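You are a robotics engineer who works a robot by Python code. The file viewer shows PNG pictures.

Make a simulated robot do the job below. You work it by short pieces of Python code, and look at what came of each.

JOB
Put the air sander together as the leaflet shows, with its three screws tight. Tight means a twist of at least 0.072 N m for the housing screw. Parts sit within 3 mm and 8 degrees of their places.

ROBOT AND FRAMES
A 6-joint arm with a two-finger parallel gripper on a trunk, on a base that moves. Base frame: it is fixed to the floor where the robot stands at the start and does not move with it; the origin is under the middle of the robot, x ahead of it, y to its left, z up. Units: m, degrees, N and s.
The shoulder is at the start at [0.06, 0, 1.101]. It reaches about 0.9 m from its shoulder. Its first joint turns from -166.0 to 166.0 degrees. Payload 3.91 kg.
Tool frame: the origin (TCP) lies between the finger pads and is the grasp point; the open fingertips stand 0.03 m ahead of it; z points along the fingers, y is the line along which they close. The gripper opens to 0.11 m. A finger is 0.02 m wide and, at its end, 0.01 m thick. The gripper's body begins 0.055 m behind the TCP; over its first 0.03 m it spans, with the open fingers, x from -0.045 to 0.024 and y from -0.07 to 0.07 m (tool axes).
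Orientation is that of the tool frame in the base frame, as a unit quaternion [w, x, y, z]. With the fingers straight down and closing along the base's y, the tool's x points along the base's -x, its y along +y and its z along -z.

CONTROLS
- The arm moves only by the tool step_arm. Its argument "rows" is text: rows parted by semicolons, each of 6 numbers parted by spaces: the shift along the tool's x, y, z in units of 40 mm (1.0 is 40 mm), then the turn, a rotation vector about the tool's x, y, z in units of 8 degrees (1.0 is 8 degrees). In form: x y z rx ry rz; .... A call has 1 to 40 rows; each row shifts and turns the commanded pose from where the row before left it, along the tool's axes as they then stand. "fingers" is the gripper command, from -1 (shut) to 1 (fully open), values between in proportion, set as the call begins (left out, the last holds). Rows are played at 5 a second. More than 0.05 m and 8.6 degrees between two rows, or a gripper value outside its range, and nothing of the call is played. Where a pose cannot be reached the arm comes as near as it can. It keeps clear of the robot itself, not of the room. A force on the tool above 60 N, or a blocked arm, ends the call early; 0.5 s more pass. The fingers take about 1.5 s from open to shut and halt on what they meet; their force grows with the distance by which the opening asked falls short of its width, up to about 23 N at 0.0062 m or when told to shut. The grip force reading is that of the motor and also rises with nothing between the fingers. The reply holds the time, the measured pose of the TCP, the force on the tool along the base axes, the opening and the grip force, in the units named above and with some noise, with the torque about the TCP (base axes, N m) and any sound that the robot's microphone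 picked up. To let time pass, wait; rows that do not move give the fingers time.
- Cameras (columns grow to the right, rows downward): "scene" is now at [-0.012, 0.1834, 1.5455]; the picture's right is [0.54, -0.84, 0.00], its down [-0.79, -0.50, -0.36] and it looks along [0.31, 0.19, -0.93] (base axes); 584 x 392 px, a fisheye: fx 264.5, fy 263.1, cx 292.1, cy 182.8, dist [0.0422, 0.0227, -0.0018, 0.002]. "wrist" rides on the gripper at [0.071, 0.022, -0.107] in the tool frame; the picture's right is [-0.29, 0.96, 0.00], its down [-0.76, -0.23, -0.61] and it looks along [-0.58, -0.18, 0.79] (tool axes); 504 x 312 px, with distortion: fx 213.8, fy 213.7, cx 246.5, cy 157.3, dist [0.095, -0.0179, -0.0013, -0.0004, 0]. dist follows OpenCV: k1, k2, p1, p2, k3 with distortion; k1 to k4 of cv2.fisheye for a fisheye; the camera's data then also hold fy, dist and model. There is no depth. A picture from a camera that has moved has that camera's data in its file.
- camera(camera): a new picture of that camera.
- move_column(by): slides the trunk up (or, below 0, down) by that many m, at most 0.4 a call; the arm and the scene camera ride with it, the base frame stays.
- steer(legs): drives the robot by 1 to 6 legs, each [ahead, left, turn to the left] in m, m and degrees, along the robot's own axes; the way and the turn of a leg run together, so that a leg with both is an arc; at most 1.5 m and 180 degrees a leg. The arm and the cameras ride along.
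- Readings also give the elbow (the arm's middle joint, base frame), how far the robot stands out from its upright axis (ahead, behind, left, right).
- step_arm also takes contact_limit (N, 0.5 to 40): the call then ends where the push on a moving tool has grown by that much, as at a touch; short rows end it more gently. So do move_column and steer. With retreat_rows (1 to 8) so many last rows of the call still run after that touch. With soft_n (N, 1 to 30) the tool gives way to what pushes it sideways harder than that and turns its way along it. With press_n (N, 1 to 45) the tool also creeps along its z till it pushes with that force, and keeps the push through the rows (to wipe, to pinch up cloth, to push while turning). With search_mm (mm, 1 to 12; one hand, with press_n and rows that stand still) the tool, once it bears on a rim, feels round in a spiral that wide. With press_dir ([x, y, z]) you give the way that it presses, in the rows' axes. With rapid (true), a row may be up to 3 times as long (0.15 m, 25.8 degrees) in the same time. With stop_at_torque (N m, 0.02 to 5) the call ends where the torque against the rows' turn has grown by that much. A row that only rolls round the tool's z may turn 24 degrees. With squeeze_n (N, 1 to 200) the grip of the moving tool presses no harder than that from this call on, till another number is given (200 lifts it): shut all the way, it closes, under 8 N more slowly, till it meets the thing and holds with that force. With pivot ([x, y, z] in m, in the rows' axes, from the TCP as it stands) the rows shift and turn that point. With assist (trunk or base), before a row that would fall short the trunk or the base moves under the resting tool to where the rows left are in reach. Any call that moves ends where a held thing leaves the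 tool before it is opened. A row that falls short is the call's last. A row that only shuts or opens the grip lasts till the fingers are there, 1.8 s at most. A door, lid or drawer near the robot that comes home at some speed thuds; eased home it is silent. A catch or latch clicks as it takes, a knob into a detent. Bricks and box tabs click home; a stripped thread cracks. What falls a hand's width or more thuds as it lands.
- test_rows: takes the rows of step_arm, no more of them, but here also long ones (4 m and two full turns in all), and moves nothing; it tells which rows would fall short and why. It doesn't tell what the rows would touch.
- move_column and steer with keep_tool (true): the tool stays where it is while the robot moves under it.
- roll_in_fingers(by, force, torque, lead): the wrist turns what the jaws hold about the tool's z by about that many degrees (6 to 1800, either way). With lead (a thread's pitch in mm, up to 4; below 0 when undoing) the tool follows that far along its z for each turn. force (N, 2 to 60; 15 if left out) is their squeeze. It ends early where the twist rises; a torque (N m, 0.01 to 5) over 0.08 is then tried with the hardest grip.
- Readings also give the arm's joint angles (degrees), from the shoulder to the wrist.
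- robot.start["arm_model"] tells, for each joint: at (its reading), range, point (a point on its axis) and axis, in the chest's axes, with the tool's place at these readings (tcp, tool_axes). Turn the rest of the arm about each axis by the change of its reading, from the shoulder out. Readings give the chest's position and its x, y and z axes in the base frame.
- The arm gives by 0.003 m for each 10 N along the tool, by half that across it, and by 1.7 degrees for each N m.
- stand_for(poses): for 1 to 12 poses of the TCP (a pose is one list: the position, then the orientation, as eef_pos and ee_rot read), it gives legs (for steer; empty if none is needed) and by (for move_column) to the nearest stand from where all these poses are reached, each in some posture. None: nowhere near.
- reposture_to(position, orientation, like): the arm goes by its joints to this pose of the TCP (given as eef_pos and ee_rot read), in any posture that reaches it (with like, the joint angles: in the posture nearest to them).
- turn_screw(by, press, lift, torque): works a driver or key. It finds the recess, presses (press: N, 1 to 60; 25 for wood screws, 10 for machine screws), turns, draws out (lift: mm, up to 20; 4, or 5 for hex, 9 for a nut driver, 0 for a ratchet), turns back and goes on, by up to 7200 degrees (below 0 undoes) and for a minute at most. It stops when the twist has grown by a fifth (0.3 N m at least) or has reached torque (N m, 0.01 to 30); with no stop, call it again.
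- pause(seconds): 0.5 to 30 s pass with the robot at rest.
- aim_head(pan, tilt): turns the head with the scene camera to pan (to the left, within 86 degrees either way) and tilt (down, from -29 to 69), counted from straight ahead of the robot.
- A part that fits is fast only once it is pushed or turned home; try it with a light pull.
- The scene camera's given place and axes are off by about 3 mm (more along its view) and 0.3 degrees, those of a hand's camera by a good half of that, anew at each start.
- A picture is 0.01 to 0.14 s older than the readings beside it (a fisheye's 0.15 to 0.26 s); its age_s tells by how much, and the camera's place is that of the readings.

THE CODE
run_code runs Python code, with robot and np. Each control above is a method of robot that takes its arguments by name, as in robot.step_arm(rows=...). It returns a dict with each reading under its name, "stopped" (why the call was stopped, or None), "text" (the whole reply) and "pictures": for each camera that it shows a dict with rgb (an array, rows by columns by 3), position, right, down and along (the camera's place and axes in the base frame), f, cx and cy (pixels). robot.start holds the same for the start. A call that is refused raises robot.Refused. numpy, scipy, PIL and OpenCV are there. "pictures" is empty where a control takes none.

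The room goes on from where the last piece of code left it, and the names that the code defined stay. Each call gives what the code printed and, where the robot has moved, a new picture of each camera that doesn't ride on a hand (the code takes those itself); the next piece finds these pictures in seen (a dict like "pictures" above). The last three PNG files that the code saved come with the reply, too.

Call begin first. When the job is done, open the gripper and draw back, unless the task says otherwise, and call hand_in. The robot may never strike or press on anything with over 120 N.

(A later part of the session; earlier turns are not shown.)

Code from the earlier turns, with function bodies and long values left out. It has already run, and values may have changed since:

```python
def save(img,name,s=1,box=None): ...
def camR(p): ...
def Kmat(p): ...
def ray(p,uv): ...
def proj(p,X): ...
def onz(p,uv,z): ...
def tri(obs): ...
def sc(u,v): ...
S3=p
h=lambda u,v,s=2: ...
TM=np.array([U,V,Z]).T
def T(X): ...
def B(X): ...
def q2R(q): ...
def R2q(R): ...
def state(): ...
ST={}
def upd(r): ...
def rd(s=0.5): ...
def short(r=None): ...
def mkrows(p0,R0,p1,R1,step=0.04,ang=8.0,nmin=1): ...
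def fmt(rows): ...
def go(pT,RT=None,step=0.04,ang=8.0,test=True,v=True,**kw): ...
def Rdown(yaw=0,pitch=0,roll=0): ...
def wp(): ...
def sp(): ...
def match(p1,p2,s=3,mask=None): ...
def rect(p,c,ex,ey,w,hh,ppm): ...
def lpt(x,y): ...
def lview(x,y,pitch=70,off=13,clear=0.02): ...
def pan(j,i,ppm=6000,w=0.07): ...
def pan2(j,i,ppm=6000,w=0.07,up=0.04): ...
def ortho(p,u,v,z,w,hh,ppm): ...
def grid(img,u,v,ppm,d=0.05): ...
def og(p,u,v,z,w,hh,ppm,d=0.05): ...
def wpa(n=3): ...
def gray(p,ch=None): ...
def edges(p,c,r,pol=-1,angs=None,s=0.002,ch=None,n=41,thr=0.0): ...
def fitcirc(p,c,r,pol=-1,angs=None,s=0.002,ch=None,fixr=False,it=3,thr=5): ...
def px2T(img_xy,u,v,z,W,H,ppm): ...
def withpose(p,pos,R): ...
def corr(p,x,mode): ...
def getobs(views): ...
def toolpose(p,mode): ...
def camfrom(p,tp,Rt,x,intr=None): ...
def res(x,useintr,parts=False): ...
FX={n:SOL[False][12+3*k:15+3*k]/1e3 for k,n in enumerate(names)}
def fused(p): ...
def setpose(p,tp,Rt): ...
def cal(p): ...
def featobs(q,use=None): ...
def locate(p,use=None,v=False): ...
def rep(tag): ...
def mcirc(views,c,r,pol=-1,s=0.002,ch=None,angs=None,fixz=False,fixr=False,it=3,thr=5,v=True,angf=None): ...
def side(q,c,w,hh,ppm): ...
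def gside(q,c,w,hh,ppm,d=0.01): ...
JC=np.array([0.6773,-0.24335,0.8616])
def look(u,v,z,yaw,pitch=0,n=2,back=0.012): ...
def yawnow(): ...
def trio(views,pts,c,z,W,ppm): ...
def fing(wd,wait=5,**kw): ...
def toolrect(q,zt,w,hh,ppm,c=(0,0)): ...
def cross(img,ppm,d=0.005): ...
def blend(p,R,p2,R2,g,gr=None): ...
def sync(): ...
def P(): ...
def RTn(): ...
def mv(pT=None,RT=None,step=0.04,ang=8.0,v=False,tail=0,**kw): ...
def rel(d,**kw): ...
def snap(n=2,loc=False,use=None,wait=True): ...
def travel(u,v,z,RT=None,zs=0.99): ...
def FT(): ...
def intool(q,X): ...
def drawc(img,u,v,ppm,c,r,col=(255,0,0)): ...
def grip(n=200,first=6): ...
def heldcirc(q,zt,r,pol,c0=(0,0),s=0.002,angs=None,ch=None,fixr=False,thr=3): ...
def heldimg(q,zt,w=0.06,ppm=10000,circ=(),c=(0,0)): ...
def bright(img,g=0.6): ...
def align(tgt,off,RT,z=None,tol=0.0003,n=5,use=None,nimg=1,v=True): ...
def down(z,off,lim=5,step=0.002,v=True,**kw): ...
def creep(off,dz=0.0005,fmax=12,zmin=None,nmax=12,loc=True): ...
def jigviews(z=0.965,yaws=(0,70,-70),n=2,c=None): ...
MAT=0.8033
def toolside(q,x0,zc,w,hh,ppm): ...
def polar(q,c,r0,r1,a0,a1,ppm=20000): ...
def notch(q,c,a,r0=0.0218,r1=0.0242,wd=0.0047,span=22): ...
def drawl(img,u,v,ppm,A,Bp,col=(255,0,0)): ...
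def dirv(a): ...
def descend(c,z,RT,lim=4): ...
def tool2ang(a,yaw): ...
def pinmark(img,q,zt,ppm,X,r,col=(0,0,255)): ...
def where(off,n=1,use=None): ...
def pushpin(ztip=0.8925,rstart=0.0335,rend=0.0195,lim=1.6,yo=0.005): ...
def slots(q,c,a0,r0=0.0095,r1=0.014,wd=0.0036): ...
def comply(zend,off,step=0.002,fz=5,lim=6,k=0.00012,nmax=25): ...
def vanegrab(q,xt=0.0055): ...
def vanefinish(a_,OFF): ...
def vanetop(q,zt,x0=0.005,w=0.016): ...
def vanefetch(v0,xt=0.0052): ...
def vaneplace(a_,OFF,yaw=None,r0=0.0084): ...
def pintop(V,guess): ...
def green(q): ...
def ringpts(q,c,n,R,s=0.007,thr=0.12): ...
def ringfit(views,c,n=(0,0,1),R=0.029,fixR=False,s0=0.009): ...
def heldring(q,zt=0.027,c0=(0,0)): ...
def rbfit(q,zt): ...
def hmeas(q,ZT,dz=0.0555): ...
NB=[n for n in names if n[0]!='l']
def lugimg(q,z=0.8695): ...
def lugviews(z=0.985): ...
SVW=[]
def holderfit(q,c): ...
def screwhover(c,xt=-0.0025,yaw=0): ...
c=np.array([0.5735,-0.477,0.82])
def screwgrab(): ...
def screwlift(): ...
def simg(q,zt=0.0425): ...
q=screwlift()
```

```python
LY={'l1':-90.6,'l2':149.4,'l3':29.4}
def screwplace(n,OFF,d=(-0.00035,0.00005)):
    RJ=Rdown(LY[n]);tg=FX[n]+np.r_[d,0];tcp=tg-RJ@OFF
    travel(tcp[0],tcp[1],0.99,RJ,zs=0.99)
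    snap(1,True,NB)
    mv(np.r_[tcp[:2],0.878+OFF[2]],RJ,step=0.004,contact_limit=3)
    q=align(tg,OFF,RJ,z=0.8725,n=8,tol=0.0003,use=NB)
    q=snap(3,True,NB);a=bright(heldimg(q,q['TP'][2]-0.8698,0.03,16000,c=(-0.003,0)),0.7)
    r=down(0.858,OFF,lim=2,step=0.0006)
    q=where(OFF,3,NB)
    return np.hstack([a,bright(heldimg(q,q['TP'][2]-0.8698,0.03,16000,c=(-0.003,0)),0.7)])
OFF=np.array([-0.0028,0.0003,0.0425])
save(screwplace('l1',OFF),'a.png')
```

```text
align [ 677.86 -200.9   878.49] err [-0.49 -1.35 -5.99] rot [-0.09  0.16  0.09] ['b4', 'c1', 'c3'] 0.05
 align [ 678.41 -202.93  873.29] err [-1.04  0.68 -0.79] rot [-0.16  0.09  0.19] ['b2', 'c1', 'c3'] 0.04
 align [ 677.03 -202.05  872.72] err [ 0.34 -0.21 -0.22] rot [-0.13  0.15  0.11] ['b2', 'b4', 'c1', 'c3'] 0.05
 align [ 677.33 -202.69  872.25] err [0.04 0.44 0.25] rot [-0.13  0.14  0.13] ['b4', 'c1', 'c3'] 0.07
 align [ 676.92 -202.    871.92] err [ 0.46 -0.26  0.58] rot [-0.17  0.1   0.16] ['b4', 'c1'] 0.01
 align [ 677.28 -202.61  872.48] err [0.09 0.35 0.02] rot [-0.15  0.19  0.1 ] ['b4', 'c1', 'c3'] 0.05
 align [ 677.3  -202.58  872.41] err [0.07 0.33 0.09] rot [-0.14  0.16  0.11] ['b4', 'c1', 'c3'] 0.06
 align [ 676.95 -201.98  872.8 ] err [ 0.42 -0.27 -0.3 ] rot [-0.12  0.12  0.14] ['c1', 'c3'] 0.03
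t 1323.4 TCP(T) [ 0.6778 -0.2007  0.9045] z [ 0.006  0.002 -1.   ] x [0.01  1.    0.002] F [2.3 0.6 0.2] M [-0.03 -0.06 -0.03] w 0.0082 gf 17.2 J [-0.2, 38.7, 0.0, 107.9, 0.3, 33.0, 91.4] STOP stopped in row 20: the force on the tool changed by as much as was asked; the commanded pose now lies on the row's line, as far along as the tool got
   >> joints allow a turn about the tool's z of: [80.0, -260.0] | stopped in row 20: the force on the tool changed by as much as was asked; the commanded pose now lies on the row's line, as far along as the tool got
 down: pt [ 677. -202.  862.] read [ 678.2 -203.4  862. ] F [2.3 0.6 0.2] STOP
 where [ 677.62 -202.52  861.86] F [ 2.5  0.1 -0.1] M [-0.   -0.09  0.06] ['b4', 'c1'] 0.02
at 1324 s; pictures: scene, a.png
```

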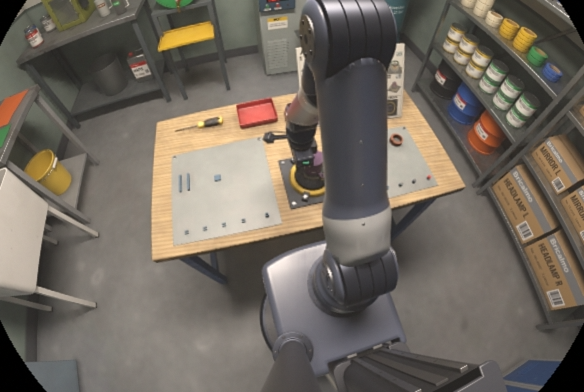

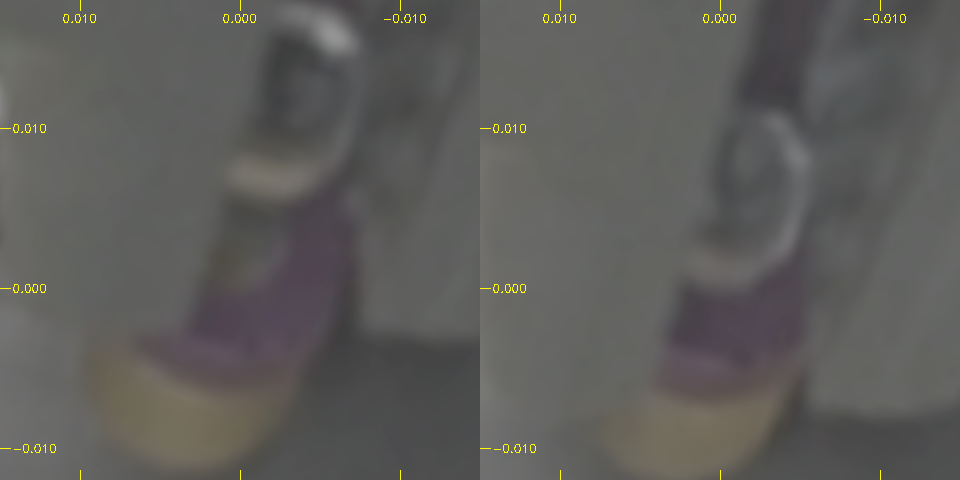

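```python
print(ST['r']['text'])
comply(0.857,OFF,step=0.0005,fz=2,k=0.00015,nmax=8)
q=where(OFF,1,NB)
```

```text
clock: 1323.9
eef_pos: [0.5853, 0.3964, 0.9045]
ee_rot: [0.0, 0.342, 0.94, 0.003]
wrist_force: [0.2, 2.9, -0.3]
mean force: [1.5, 2.06, -0.08]
moment: [0.07, -0.06, 0.06]
grip_width: 0.0082
gripper_force: 16.7
joint angles: [-0.2, 38.7, 0.0, 107.9, 0.3, 33.0, 91.4]
elbow: [0.4844, 0.2706, 1.4059]
trunk travel left (down, up): [-0.544, 0.046]
robot x, y, heading: [0.3243, 0.0626, 51.2]
stands out: [0.482, 0.296, 0.296, 0.296]
chest position: [0.3208, 0.0641, 1.1051]
chest axes: [[0.6245, 0.781, -0.0009], [-0.781, 0.6245, -0.0005], [0.0002, 0.001, 1.0]]
head pan, tilt: [-15.0, 59.9]
  z 861.4 read 862.0 F [ 1.7 -1.3  1.3] M [-0.09 -0.08  0.02] w 0.0082 
  z 861.0 read 862.0 F [ 1.4 -2.2  1.8] M [-0.05 -0.04 -0.03] w 0.0082 
  z 860.5 read 861.9 F [ 1.  -2.5  4.2] M [-0.07 -0.06  0.01] w 0.0082 
 where [ 677.71 -202.48  861.47] F [ 1.4 -1.7  4.1] M [-0.05 -0.04  0.  ] ['c1'] 0.00
at 1327 s; pictures: scene
```

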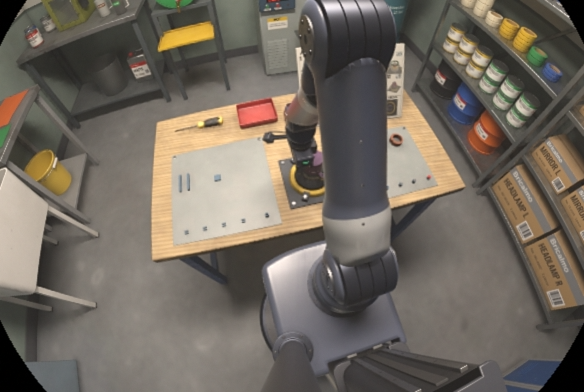

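```python
def screwrelease():
    for k in range(4):
        F_=FT()
        if np.linalg.norm(F_)<1.5: break
        rel(np.clip(F_*np.array([0.00012,0.00012,0.00022]),-0.001,0.001),tail=3)
    print(FT().round(1))
    fing(0.015,6);short()
    rel([0,0,0.012],step=0.002,contact_limit=3);mv(np.r_[P()[:2],0.985],step=0.01,contact_limit=4)
    fing(0.07,3)
    return snap(3,True,NB)
q=screwrelease();b=bright(og(q,*FX['l1'][:2],0.877,0.03,0.03,20000,0.005),0.8)
mv([0.64,-0.4,0.99],Rdown(-10))
c=np.array([0.5735,-0.532,0.82])
q=screwhover(c);screwgrab()
save(b,'b.png')
if 0.0078<ST['r']['grip_width']<0.0095:
    q=screwlift();save(np.hstack([simg(q,0.028),simg(q)]),'a.png')
```

```text
[-1.9 -1.4 -1.8]
t 1332.3 TCP(T) [ 0.6784 -0.2006  0.9048] z [-0.002 -0.001 -1.   ] x [ 0.015  1.    -0.001] F [-0.7  0.4  0.5] M [0.01 0.01 0.03] w 0.0153 gf 0.1 J [-0.2, 38.8, 0.0, 107.5, 0.1, 33.6, 91.6]  
   >> mean force: [-0.12, -0.42, -0.22] | joints allow a turn about the tool's z of: [80.0, -260.0]
 screw in tool [-0.0014 -0.0009  0.0679] 0.08
 screw in tool [-0.0021  0.0006  0.0541] 0.1
 screw in tool [-0.0011  0.0002  0.045 ] 0.3 [ 0.5708 -0.5328  0.848 ] [ 0.5709 -0.5327  0.8483]
w 0.01
  z cmd 847.8 read 848.1 [-0.2  0.2 -0.1] 0.01
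  z cmd 847.3 read 847.2 [ 0.1 -0.1  0.2] 0.01
  z cmd 846.8 read 847.2 [1.2 0.7 1.4] 0.01
[ 0.5704 -0.531   0.8466] [0.8414 0.0312 1.37  ]
t 1358.4 TCP(T) [ 0.5703 -0.5323  0.8472] z [ 0.  0. -1.] x [-1.    -0.001  0.   ] F [-0.8 -0.5  1.3] M [-0.01  0.01  0.03] w 0.0084 gf 8.4 J [52.2, 51.4, 0.0, 97.1, -0.1, 31.5, -51.6]  
   >> mean force: [-0.49, -0.35, 1.51] | joints allow a turn about the tool's z of: [220.0, -120.0]
t 1362.5 TCP(T) [ 0.571  -0.532   0.9128] z [ 0.  0. -1.] x [-1.    -0.001  0.   ] F [ 0.4 -0.2 -0.4] M [ 0.01 -0.    0.  ] w 0.0081 gf 16.7 J [52.3, 42.1, 0.0, 97.8, 0.0, 40.2, -51.7]  
   >> mean force: [0.07, -0.17, -0.02]
at 1363 s; pictures: scene, b.png, a.png
```

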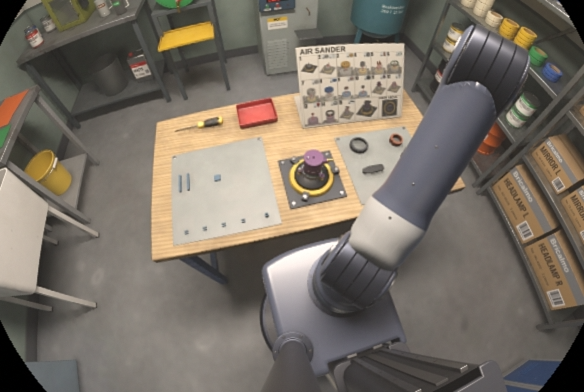

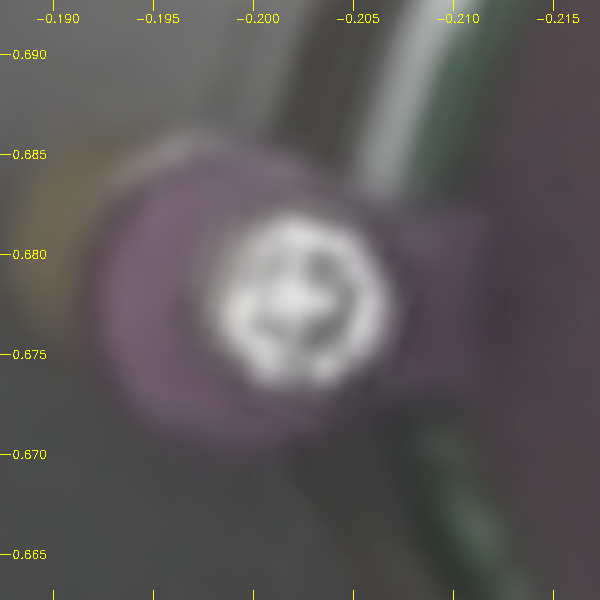

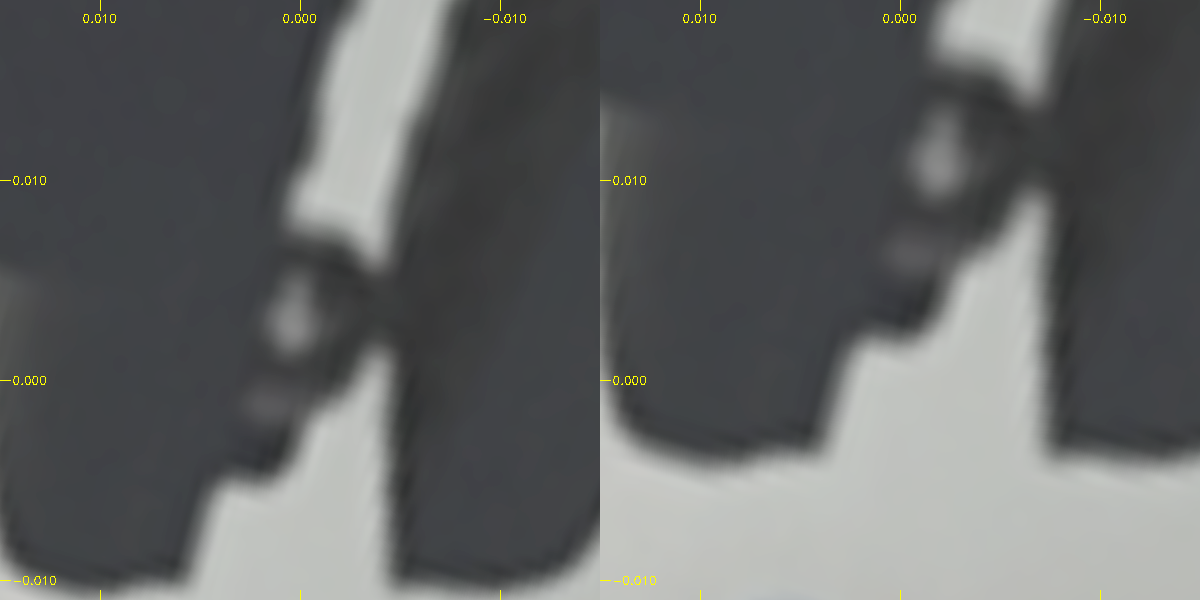

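```python
OFF=np.array([-0.0037,0.0004,0.0425])
mv(np.r_[P()[:2],0.99]);mv([0.66,-0.35,0.99],Rdown(70))
save(screwplace('l2',OFF,d=(-0.0002,0)),'a.png')
comply(0.857,OFF,step=0.0005,fz=2,k=0.00015,nmax=8)
q=where(OFF,1,NB)
```

```text
align [ 711.77 -266.13  877.29] err [ 0.64  1.84 -4.79] rot [-0.25  0.07 -0.03] ['b1', 'c1', 'c2'] 0.03
 align [ 714.02 -263.6   873.13] err [-1.61 -0.68 -0.63] rot [-0.2   0.06 -0.  ] ['c2'] 0.01
 align [ 711.9  -264.81  872.09] err [0.51 0.52 0.41] rot [-0.14  0.09 -0.03] ['c1', 'c2'] 0.02
 align [ 711.89 -264.8   872.05] err [0.52 0.52 0.45] rot [-0.15  0.09 -0.01] ['c1', 'c2'] 0.02
 align [ 711.87 -263.37  872.63] err [ 0.54 -0.92 -0.13] rot [-0.16  0.09 -0.06] ['b1', 'c1', 'c2'] 0.02
 align [ 712.33 -264.05  872.1 ] err [ 0.08 -0.23  0.4 ] rot [-0.12  0.06 -0.07] ['b1', 'c1', 'c2'] 0.03
t 1380.7 TCP(T) [ 0.7173 -0.2679  0.9122] z [ 0.001  0.004 -1.   ] x [ 0.862 -0.507 -0.001] F [0.1 0.2 0.6] M [ 0.01  0.05 -0.01] w 0.0081 gf 17.2 J [9.3, 41.4, 0.0, 99.2, 0.3, 39.3, -158.3] STOP stopped in row 6: the force on the tool changed by as much as was asked; the commanded pose now lies on the row's line, as far along as the tool got
   >> joints allow a turn about the tool's z of: [330.0, -10.0] | stopped in row 6: the force on the tool changed by as much as was asked; the commanded pose now lies on the row's line, as far along as the tool got
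 down: pt [ 712.3 -264.   869.7] read [ 714.  -266.2  869.7] F [0.1 0.2 0.6] STOP
 where [ 713.31 -264.39  869.9 ] F [-0.3 -0.   0.4] M [-0.    0.02  0.  ] ['b1', 'c1', 'c2'] 0.01
  z 869.4 read 870.0 F [-0.1  0.5  0.6] M [-0.01 -0.01  0.02] w 0.0081 
  z 869.0 read 870.0 F [-0.3  0.3  0.2] M [ 0.01  0.03 -0.02] w 0.0081 
  z 868.7 read 869.9 F [-0.6 -0.1  1.2] M [-0.01  0.03  0.01] w 0.0081 
  z 868.2 read 868.5 F [-0.2  0.3 -0.1] M [-0.03  0.02  0.02] w 0.0081 
  z 867.8 read 868.9 F [-0.   0.1  0.1] M [-0.04 -0.01  0.  ] w 0.0081 
  z 867.3 read 867.1 F [-0.2  0.2 -0.3] M [ 0.01  0.01 -0.01] w 0.0081 
  z 866.8 read 867.1 F [-0.3 -0.3 -0.1] M [-0.02  0.02  0.04] w 0.0081 
  z 866.3 read 865.9 F [-0.2  0.1 -0.3] M [0. 0. 0.] w 0.0081 
 where [ 712.57 -264.02  865.07] F [0.7 0.2 0.1] M [ 0.   -0.02  0.04] ['c1', 'c2'] 0.02
at 1389 s; pictures: scene, a.png
```

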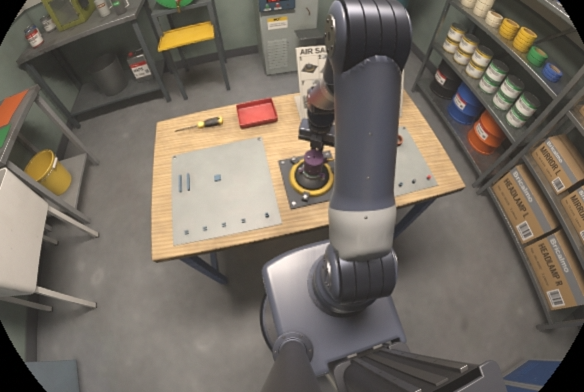

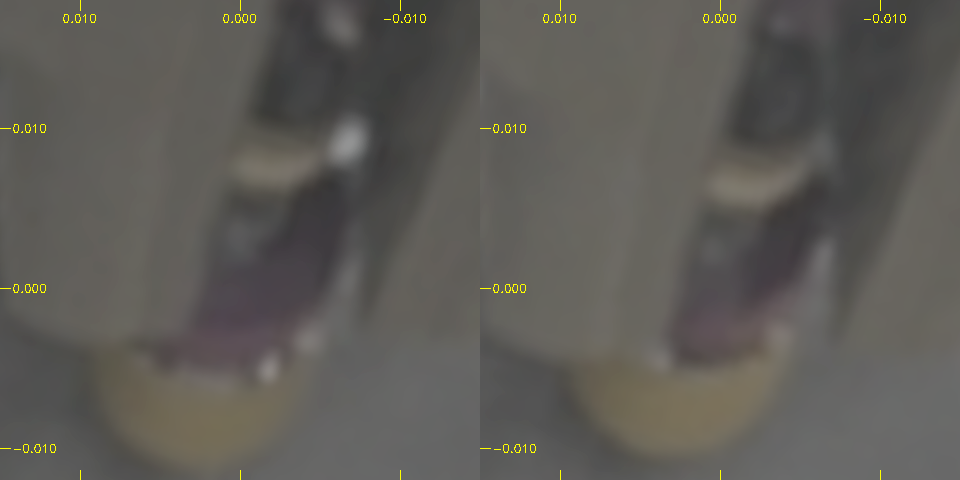

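```python
comply(0.857,OFF,step=0.0006,fz=2,k=0.00015,nmax=14)
q=where(OFF,1,NB)
```

```text
z 864.8 read 865.2 F [0.  0.1 0.2] M [-0.02  0.04 -0.02] w 0.0081 
  z 864.2 read 864.1 F [0.2 0.  0. ] M [ 0.04  0.01 -0.01] w 0.0081 
  z 863.6 read 864.3 F [ 0.1 -0.2  0.1] M [ 0.03 -0.    0.  ] w 0.0081 
  z 863.0 read 862.3 F [0.5 0.6 0.1] M [ 0.03 -0.01  0.  ] w 0.0081 
  z 862.3 read 861.6 F [ 0.4  0.6 -0.8] M [ 0.05  0.   -0.03] w 0.0081 
  z 861.7 read 861.6 F [1.5 2.2 1.2] M [ 0.02 -0.02  0.  ] w 0.0081 
  z 861.1 read 861.6 F [ 1.3 -0.6  1.6] M [-0.04 -0.02 -0.01] w 0.0081 
  z 860.5 read 861.5 F [-0.4  1.2  4.3] M [ 0.06 -0.01  0.  ] w 0.0081 
 where [ 712.63 -264.1   861.53] F [0.1 1.3 4.5] M [0.04 0.02 0.01] ['b1', 'c1', 'c2'] 0.04
at 1397 s; pictures: scene
```

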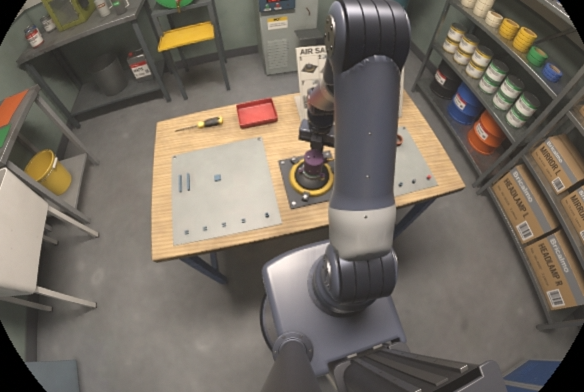

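```python
q=screwrelease();b=bright(og(q,*FX['l2'][:2],0.877,0.03,0.03,20000,0.005),0.8)
mv([0.66,-0.33,0.99],Rdown(70));mv([0.64,-0.4,0.99],Rdown(0))
c=np.array([0.573,-0.587,0.82])
q=screwhover(c);screwgrab()
save(b,'b.png')
if 0.0078<ST['r']['grip_width']<0.0095:
    q=screwlift();save(np.hstack([simg(q,0.028),simg(q)]),'a.png')
```

```text
[-2.4 -0.9  1. ]
t 1401.7 TCP(T) [ 0.716  -0.2664  0.9034] z [-0.002  0.004 -1.   ] x [ 0.862 -0.507 -0.004] F [-0.2 -0.2  0. ] M [-0.03  0.03  0.01] w 0.0151 gf 0.1 J [9.2, 42.7, 0.0, 99.1, 0.2, 38.2, -158.1]  
   >> mean force: [-0.14, -0.28, 0.02] | joints allow a turn about the tool's z of: [330.0, -10.0]
 screw in tool [-0.0021  0.0002  0.0698] 0.06
 screw in tool [-0.0018  0.001   0.0548] 0.08
 screw in tool [-0.0021  0.0001  0.0442] 0.13 [ 0.571  -0.5869  0.8472] [ 0.5706 -0.5871  0.848 ]
w 0.0114
  z cmd 847.4 read 847.2 [ 0.3 -0.2  0.1] 0.0114
  z cmd 846.9 read 846.6 [-0.1  0.   0.1] 0.0114
  z cmd 846.6 read 848.0 [-0.1 -0.  -0. ] 0.0114
  z cmd 846.2 read 847.4 [-0.4 -0.4 -0.1] 0.0114
[ 0.57   -0.5868  0.8473] [0.159 0.027 0.31 ]
t 1430.2 TCP(T) [ 0.5695 -0.5869  0.8474] z [ 0.  0. -1.] x [-1.    -0.001  0.   ] F [ 0.3 -0.9  1.5] M [-0.01 -0.01  0.  ] w 0.0083 gf 16.5 J [56.5, 54.8, 0.0, 88.0, -0.1, 37.1, -55.7]  
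   >> mean force: [0.01, -0.29, 1.44] | joints allow a turn about the tool's z of: [220.0, -110.0]
t 1434.3 TCP(T) [ 0.5711 -0.5884  0.9133] z [-0.002  0.001 -1.   ] x [-1.    -0.001  0.002] F [ 0.1  0.3 -0.5] M [-0.01  0.01  0.04] w 0.0083 gf 16.1 J [56.6, 46.4, 0.0, 88.5, -0.1, 45.2, -55.8]  
   >> mean force: [0.08, 0.02, 0.15]
at 1434 s; pictures: scene, b.png, a.png
```

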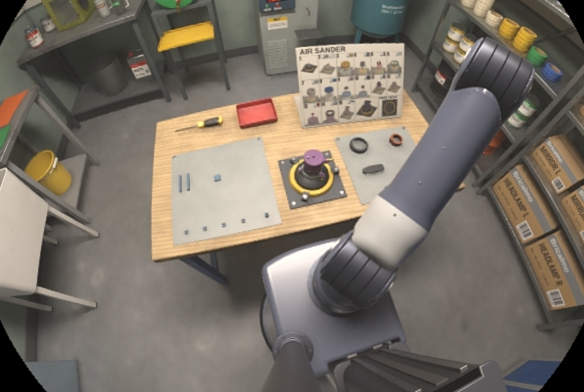

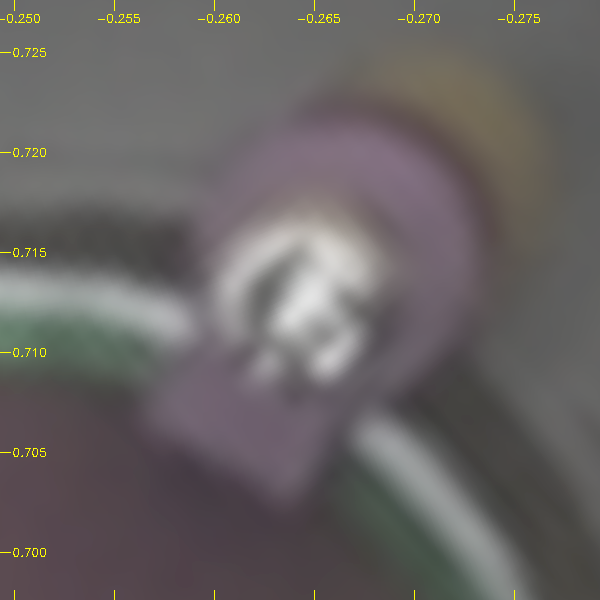

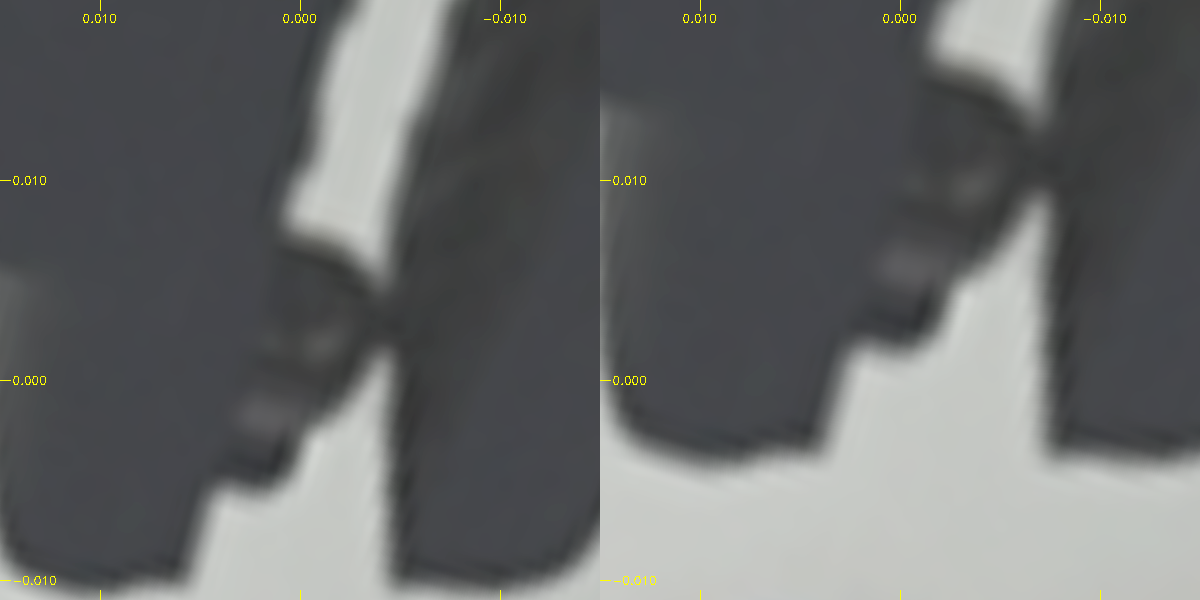

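```python
OFF=np.array([-0.0032,0.0003,0.0425])
save(screwplace('l3',OFF,d=(-0.0002,0)),'a.png')
comply(0.857,OFF,step=0.0006,fz=2.5,k=0.00015,nmax=20)
q=where(OFF,1,NB)
```

```text
align [ 642.59 -263.91  875.7 ] err [-1.25  0.44 -3.2 ] rot [0.01 0.22 0.15] ['b3', 'b4', 'c2', 'c3'] 0.05
 align [ 640.88 -264.29  872.44] err [0.46 0.82 0.06] rot [-0.03  0.16  0.15] ['b3', 'b4', 'c2', 'c3'] 0.11
 align [ 641.65 -263.03  872.13] err [-0.31 -0.44  0.37] rot [0.04 0.18 0.2 ] ['b3', 'b4', 'c2', 'c3'] 0.09
 align [ 642.01 -263.71  872.63] err [-0.67  0.24 -0.13] rot [0.03 0.15 0.19] ['b3', 'b4', 'c2', 'c3'] 0.05
 align [ 641.38 -263.25  872.32] err [-0.04 -0.23  0.18] rot [0.   0.23 0.19] ['b3', 'b4', 'c2', 'c3'] 0.06
t 1451.8 TCP(T) [ 0.6389 -0.2654  0.9042] z [ 0.002 -0.002 -1.   ] x [-0.873 -0.487 -0.   ] F [-1.8 -1.5 -0.5] M [-0.03  0.07  0.01] w 0.0083 gf 15.6 J [11.0, 36.1, 0.0, 114.1, 0.1, 29.6, -39.6] STOP stopped in row 20: the force on the tool changed by as much as was asked; the commanded pose now lies on the row's line, as far along as the tool got
   >> joints allow a turn about the tool's z of: [210.0, -130.0] | stopped in row 20: the force on the tool changed by as much as was asked; the commanded pose now lies on the row's line, as far along as the tool got
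 down: pt [ 641.4 -263.3  861.7] read [ 641.7 -263.5  861.7] F [-1.8 -1.5 -0.5] STOP
 where [ 641.61 -263.71  861.46] F [-0.1 -1.2  0.1] M [-0.04 -0.02 -0.01] ['b3', 'b4', 'c2', 'c3'] 0.08
  z 861.0 read 861.7 F [ 1.4 -1.7  1.3] M [-0.02 -0.04 -0.02] w 0.0083 
  z 860.5 read 861.7 F [ 1.4 -1.5  1.2] M [-0.02 -0.03 -0.02] w 0.0083 
  z 859.9 read 861.6 F [0.5 1.4 4.6] M [ 0.1  -0.02  0.  ] w 0.0083 
 where [ 641.5  -263.6   861.29] F [-0.1  1.3  4. ] M [ 0.01 -0.04  0.  ] ['b3', 'b4', 'c2', 'c3'] 0.03
at 1456 s; pictures: scene, a.png
```

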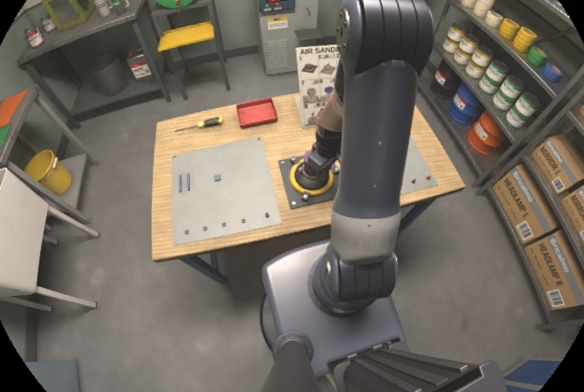

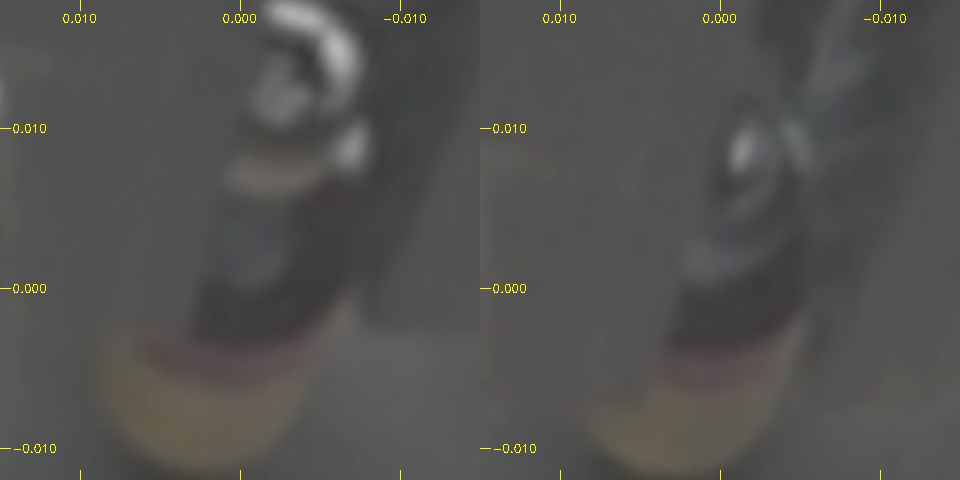

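```python
q=screwrelease();fing(0.11,3,squeeze_n=200)
V=[]
for yaw in (149.4,29.4,-90.6):
    mv([JC[0],JC[1],0.985],Rdown(yaw));V.append(snap(3,True,NB))
cH,_=mcirc(V,[*JC[:2],0.9245],0.0293,0,s=0.0015,fixz=True)
VS0=V
save(np.hstack([bright(og(q,*FX[n][:2],0.877,0.03,0.03,14000,0.005),0.8) for q,n in zip(V,('l2','l3','l1'))]),'b.png')
mv([0.75,-0.05,1.0],Rdown(0))
DV=[]
for (u,v,z,yaw,pi) in ((0.93,0.06,0.93,10,25),(0.95,0.0,0.93,30,25),(0.9,0.13,0.93,10,30)):
    try: mv([u,v,z],Rdown(yaw,pi));DV.append(snap(2))
    except RuntimeError: pass
save(np.vstack([og(q,1.02,0.06,0.814,0.36,0.12,3500,0.02) for q in DV]),'a.png')
```

```text
[-1.6 -0.8  1. ]
t 1460.7 TCP(T) [ 0.639  -0.2648  0.9037] z [ 0.002 -0.002 -1.   ] x [-0.87  -0.494 -0.   ] F [-0.7  0.2  0.6] M [-0.02 -0.01 -0.02] w 0.0152 gf 0.0 J [10.9, 36.1, 0.0, 114.1, 0.0, 29.6, -39.7]  
   >> mean force: [0.12, -0.19, 0.24] | joints allow a turn about the tool's z of: [210.0, -130.0]
circle c [ 676.92 -243.44  924.5 ] r 29.33 n 180 med 0.15
at 1490 s; pictures: scene, b.png, a.png
```

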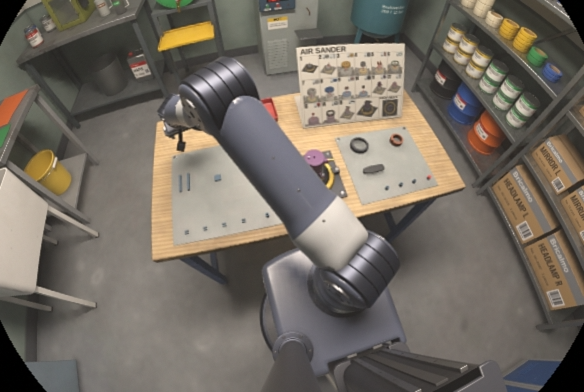

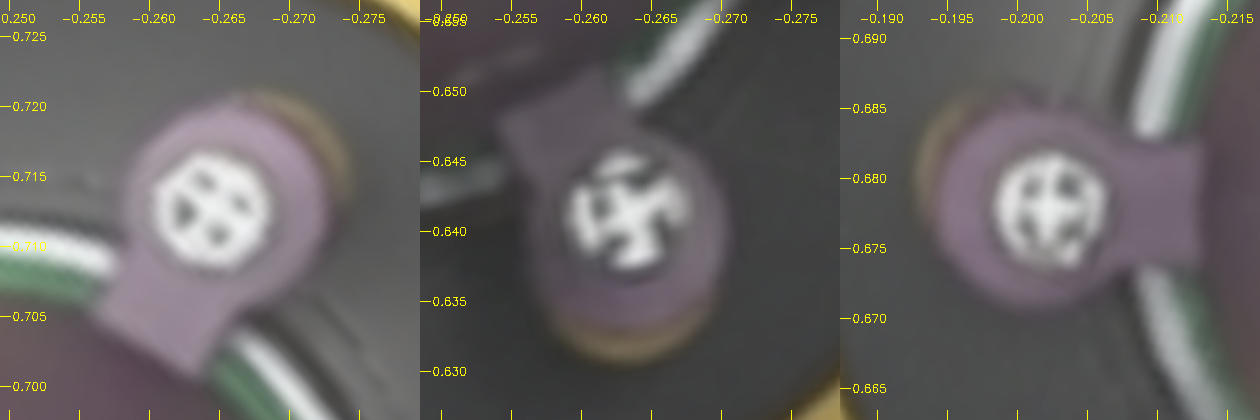

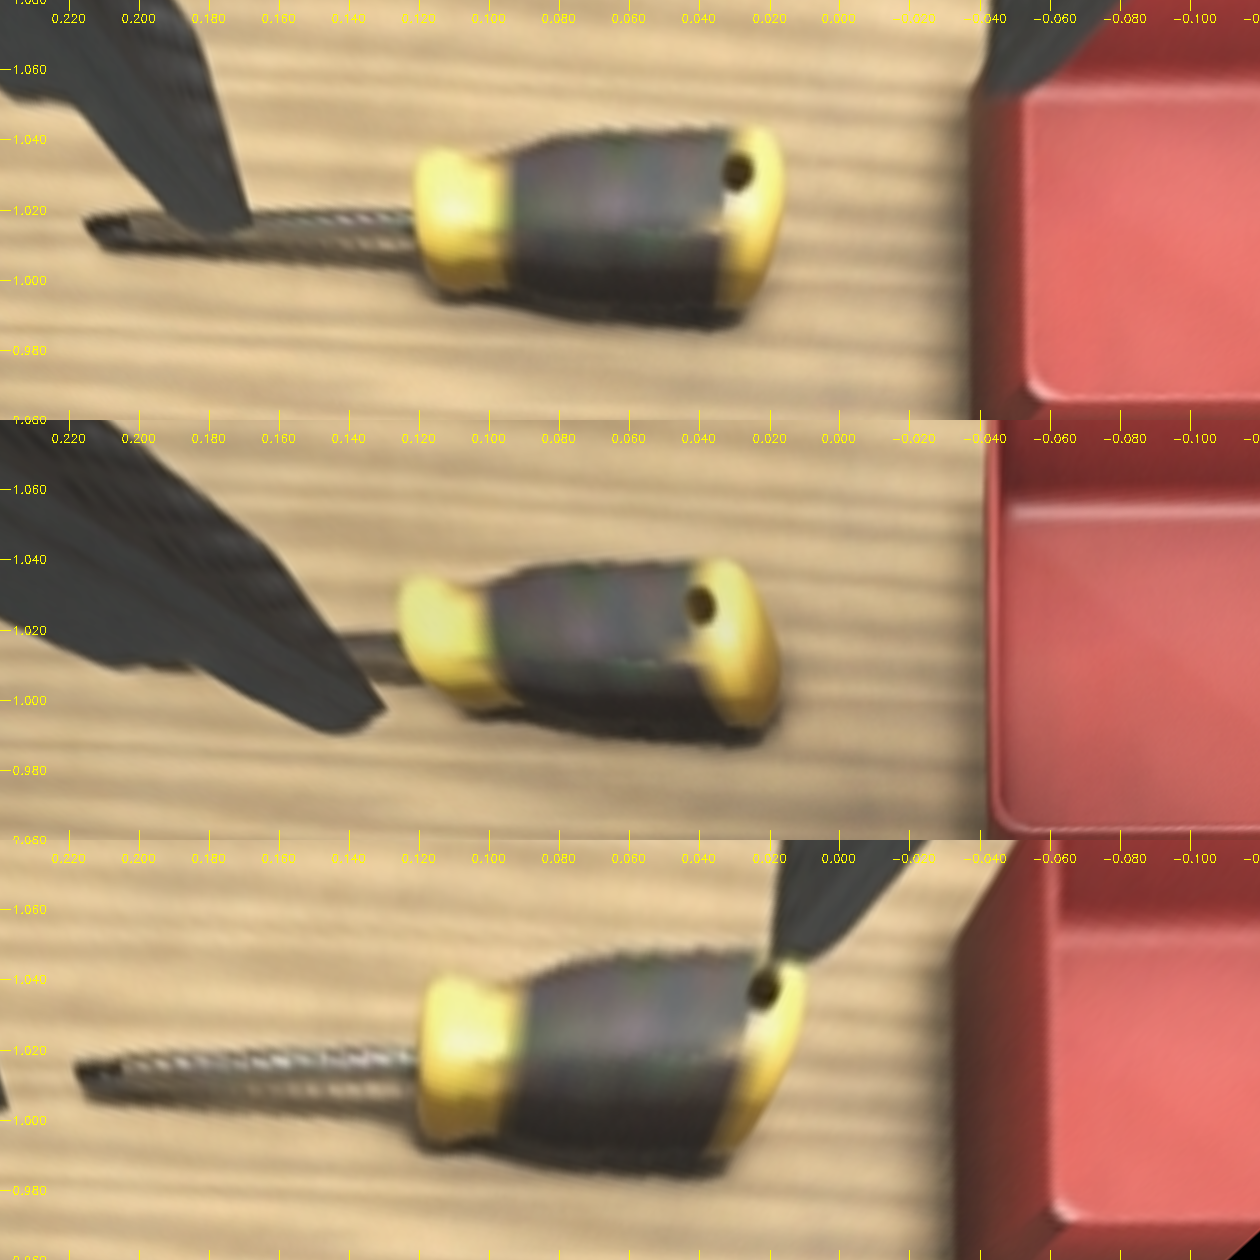

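```python
mv([0.75,0.0,1.02],Rdown(0))
for z in (0.9,0.94,0.98):
    print(z,[T(onz(S3,h(*uv),z))[:2].round(3) for uv in ((526,640),(600,598),(660,584))])
print(robot.stand_for(poses=[list(B([1.015,0.07,0.845]))+R2q(TM@Rdown(90)),list(B([1.015,0.07,0.95]))+R2q(TM@Rdown(90))])['text'])
r=rd();print(T(np.r_[r['robot x, y, heading'][:2],0]),r['robot x, y, heading'])
```

```text
0.9 [array([ 0.358, -0.188]), array([ 0.389, -0.289]), array([ 0.387, -0.368])]
0.94 [array([ 0.35, -0.19]), array([ 0.379, -0.286]), array([ 0.377, -0.36 ])]
0.98 [array([ 0.342, -0.193]), array([ 0.369, -0.282]), array([ 0.367, -0.351])]
legs: [[0.15, 0.15, 0.0]]
by: 0.0
[ 0.2542 -0.2109  0.    ] [0.3243, 0.0626, 51.2]
at 1492 s; pictures: scene
```

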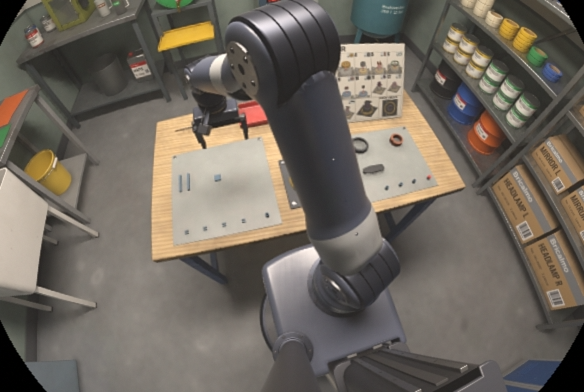

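```python
def basepos(): 
    r=ST['r'];return T(np.r_[r['robot x, y, heading'][:2],0])[:2],r['robot x, y, heading'][2]-50.6
def drive(u,v):
    p,hd=basepos();d=np.array([u,v])-p;a=np.radians(hd)
    ah=d@[np.cos(a),np.sin(a)];le=d@[-np.sin(a),np.cos(a)]
    legs=[[0,le,0],[ah,0,0]] if ah>0 else [[ah,0,0],[0,le,0]]
    legs=[l for l in legs if abs(l[0])+abs(l[1])>0.004]
    r=upd(robot.steer(legs=legs));sync();short();print(basepos());return r
mv([0.68,-0.15,1.06],Rdown(0))
drive(0.298,0.0)
mv([0.9,0.07,1.0],Rdown(45))
DV=[]
for (u,v,z,yaw) in ((1.0,0.07,0.93,0),(1.005,0.07,0.93,90),(1.005,0.15,0.93,90),(1.005,0.15,0.93,0),(1.005,0.13,0.93,-90)):
    try: mv([u,v,z],Rdown(yaw));DV.append(snap(2))
    except RuntimeError: pass
save(np.vstack([og(q,1.015,0.11,0.815,0.28,0.07,4000,0.02) for q in DV]),'a.png')
```

```text
t 1496.3 TCP(T) [0.7245 0.0627 1.0598] z [ 0.    -0.004 -1.   ] x [-1.    -0.004 -0.   ] F [ 0.3 -0.1 -0.9] M [ 0.   -0.02 -0.05] w 0.1098 gf 0.1 J [-8.2, 19.9, 0.0, 99.7, -0.2, 60.4, 8.9]  
(array([0.2944, 0.0011]), 0.7999999999999972)
at 1512 s; pictures: scene, a.png
```

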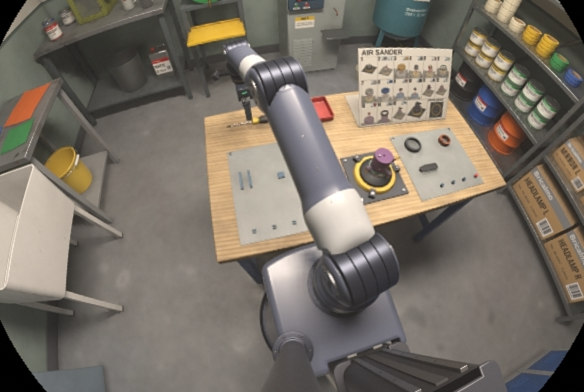

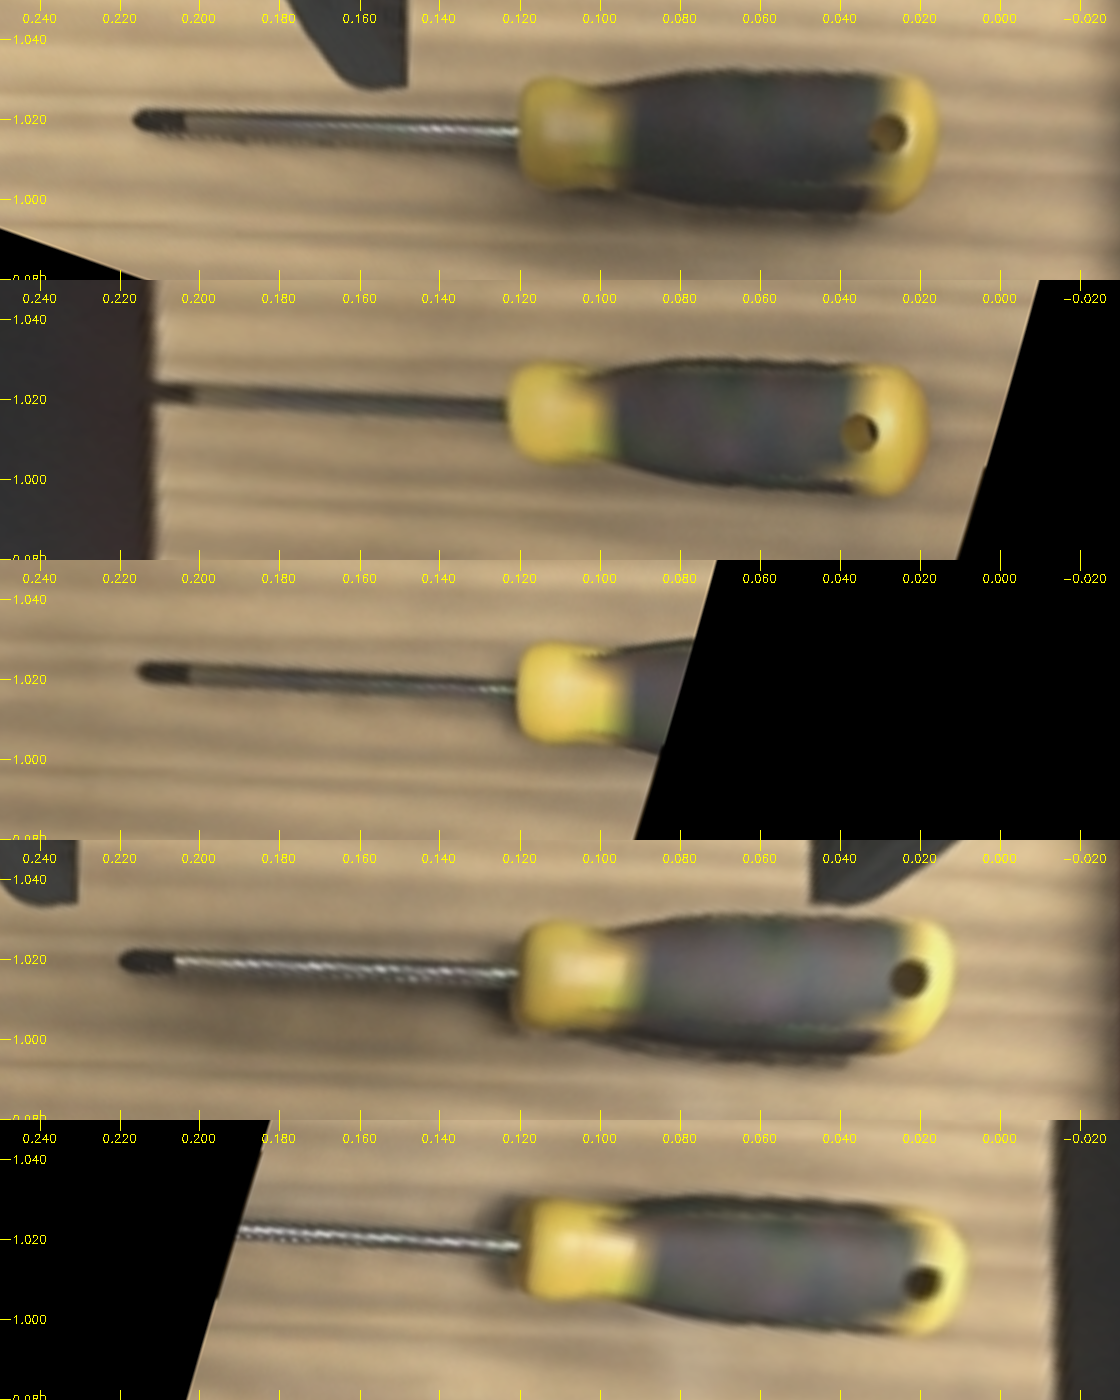

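```python
def trio2(views,pts,c,z,W,H,ppm):
    obs=[(q,proj(q,B(px2T(np.array(p_),c[0],c[1],z,W,H,ppm)))) for q,p_ in zip(views,pts) if p_ is not None]
    X,e=tri(obs);return T(X),np.round(e,2)
a=((1.015,0.11),0.815,1120,280,4000)
print('tip',trio2(DV,[(134,120),None,(138,112),(119,121),None],*a))
print('black',trio2(DV,[(186,121),(195,113),(191,114),(175,122),None],*a))
print('root',trio2(DV,[(520,131),(508,131),(516,131),(520,134),(520,125)],*a))
print('hole',trio2(DV,[(887,133),(860,153),None,(909,139),(923,163)],*a))
mv([0.85,0.1,1.0],Rdown(0))
EV=[]
for (u,v,z,yaw) in ((0.55,0.2,0.95,-60),(0.55,0.25,0.95,-110),(0.54,0.24,0.95,-10)):
    try: mv([u,v,z],Rdown(yaw));EV.append(snap(2))
    except RuntimeError: pass
save(np.hstack([og(q,0.56,0.24,0.801,0.16,0.16,3000,0.02) for q in EV]),'a.png')
```

```text
tip (array([1.024 , 0.2224, 0.8041]), array([0.44, 0.24, 0.23]))
black (array([1.0226, 0.2071, 0.8076]), array([0.09, 0.44, 0.62, 0.47]))
root (array([1.017 , 0.1205, 0.8166]), array([0.94, 1.13, 0.13, 1.14, 1.7 ]))
hole (array([1.01  , 0.0325, 0.8305]), array([0.41, 0.48, 0.59, 0.53]))
at 1524 s; pictures: scene, a.png
```

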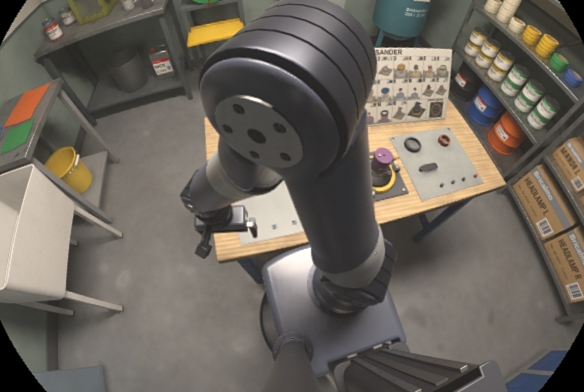

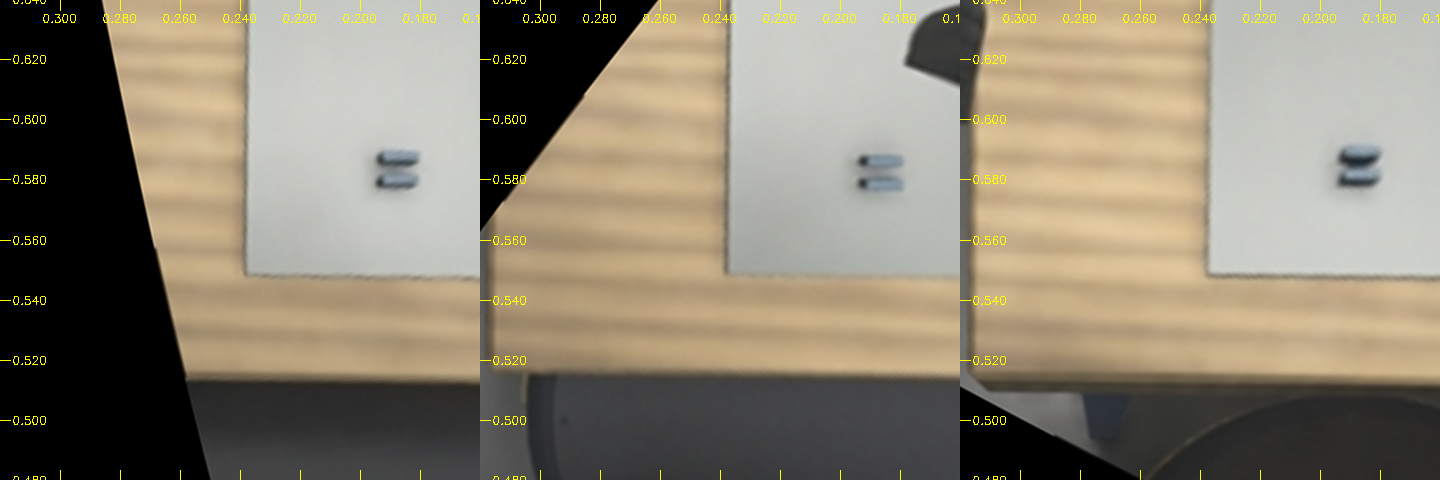

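```python
DYAW=86.3;DC=np.array([1.0133,0.072,0.8145]);RD=Rdown(DYAW)
mv([0.62,0.15,1.0],Rdown(0));mv([0.9,0.08,1.0],Rdown(60))
fing(0.052,2)
mv([DC[0],DC[1],0.93],RD);mv([DC[0],DC[1],0.875],RD,step=0.01,contact_limit=4)
q=snap(2);a=bright(heldimg(q,q['TP'][2]-0.815,0.14,4500),0.8)
mv([DC[0],DC[1],0.845],RD,step=0.004,contact_limit=3);snap(1)
mv([DC[0],DC[1],0.8365],RD,step=0.002,contact_limit=3)
q=snap(2);print(q['TP'],P());short()
save(np.hstack([a,bright(heldimg(q,q['TP'][2]-0.815,0.14,4500),0.8)]),'a.png')
```

```text
[1.0139 0.0726 0.835 ] [1.0135 0.0722 0.8358]
t 1538.6 TCP(T) [1.0137 0.0718 0.8348] z [ 0.002  0.001 -1.   ] x [-0.06  -0.998 -0.001] F [ 0.7  0.4 -0.2] M [0.01 0.03 0.  ] w 0.0516 gf 0.0 J [-5.0, 81.4, 0.0, 29.2, 0.0, 69.3, -80.8]  
   >> mean force: [-0.31, 0.06, -0.03]
at 1539 s; pictures: scene, a.png
```

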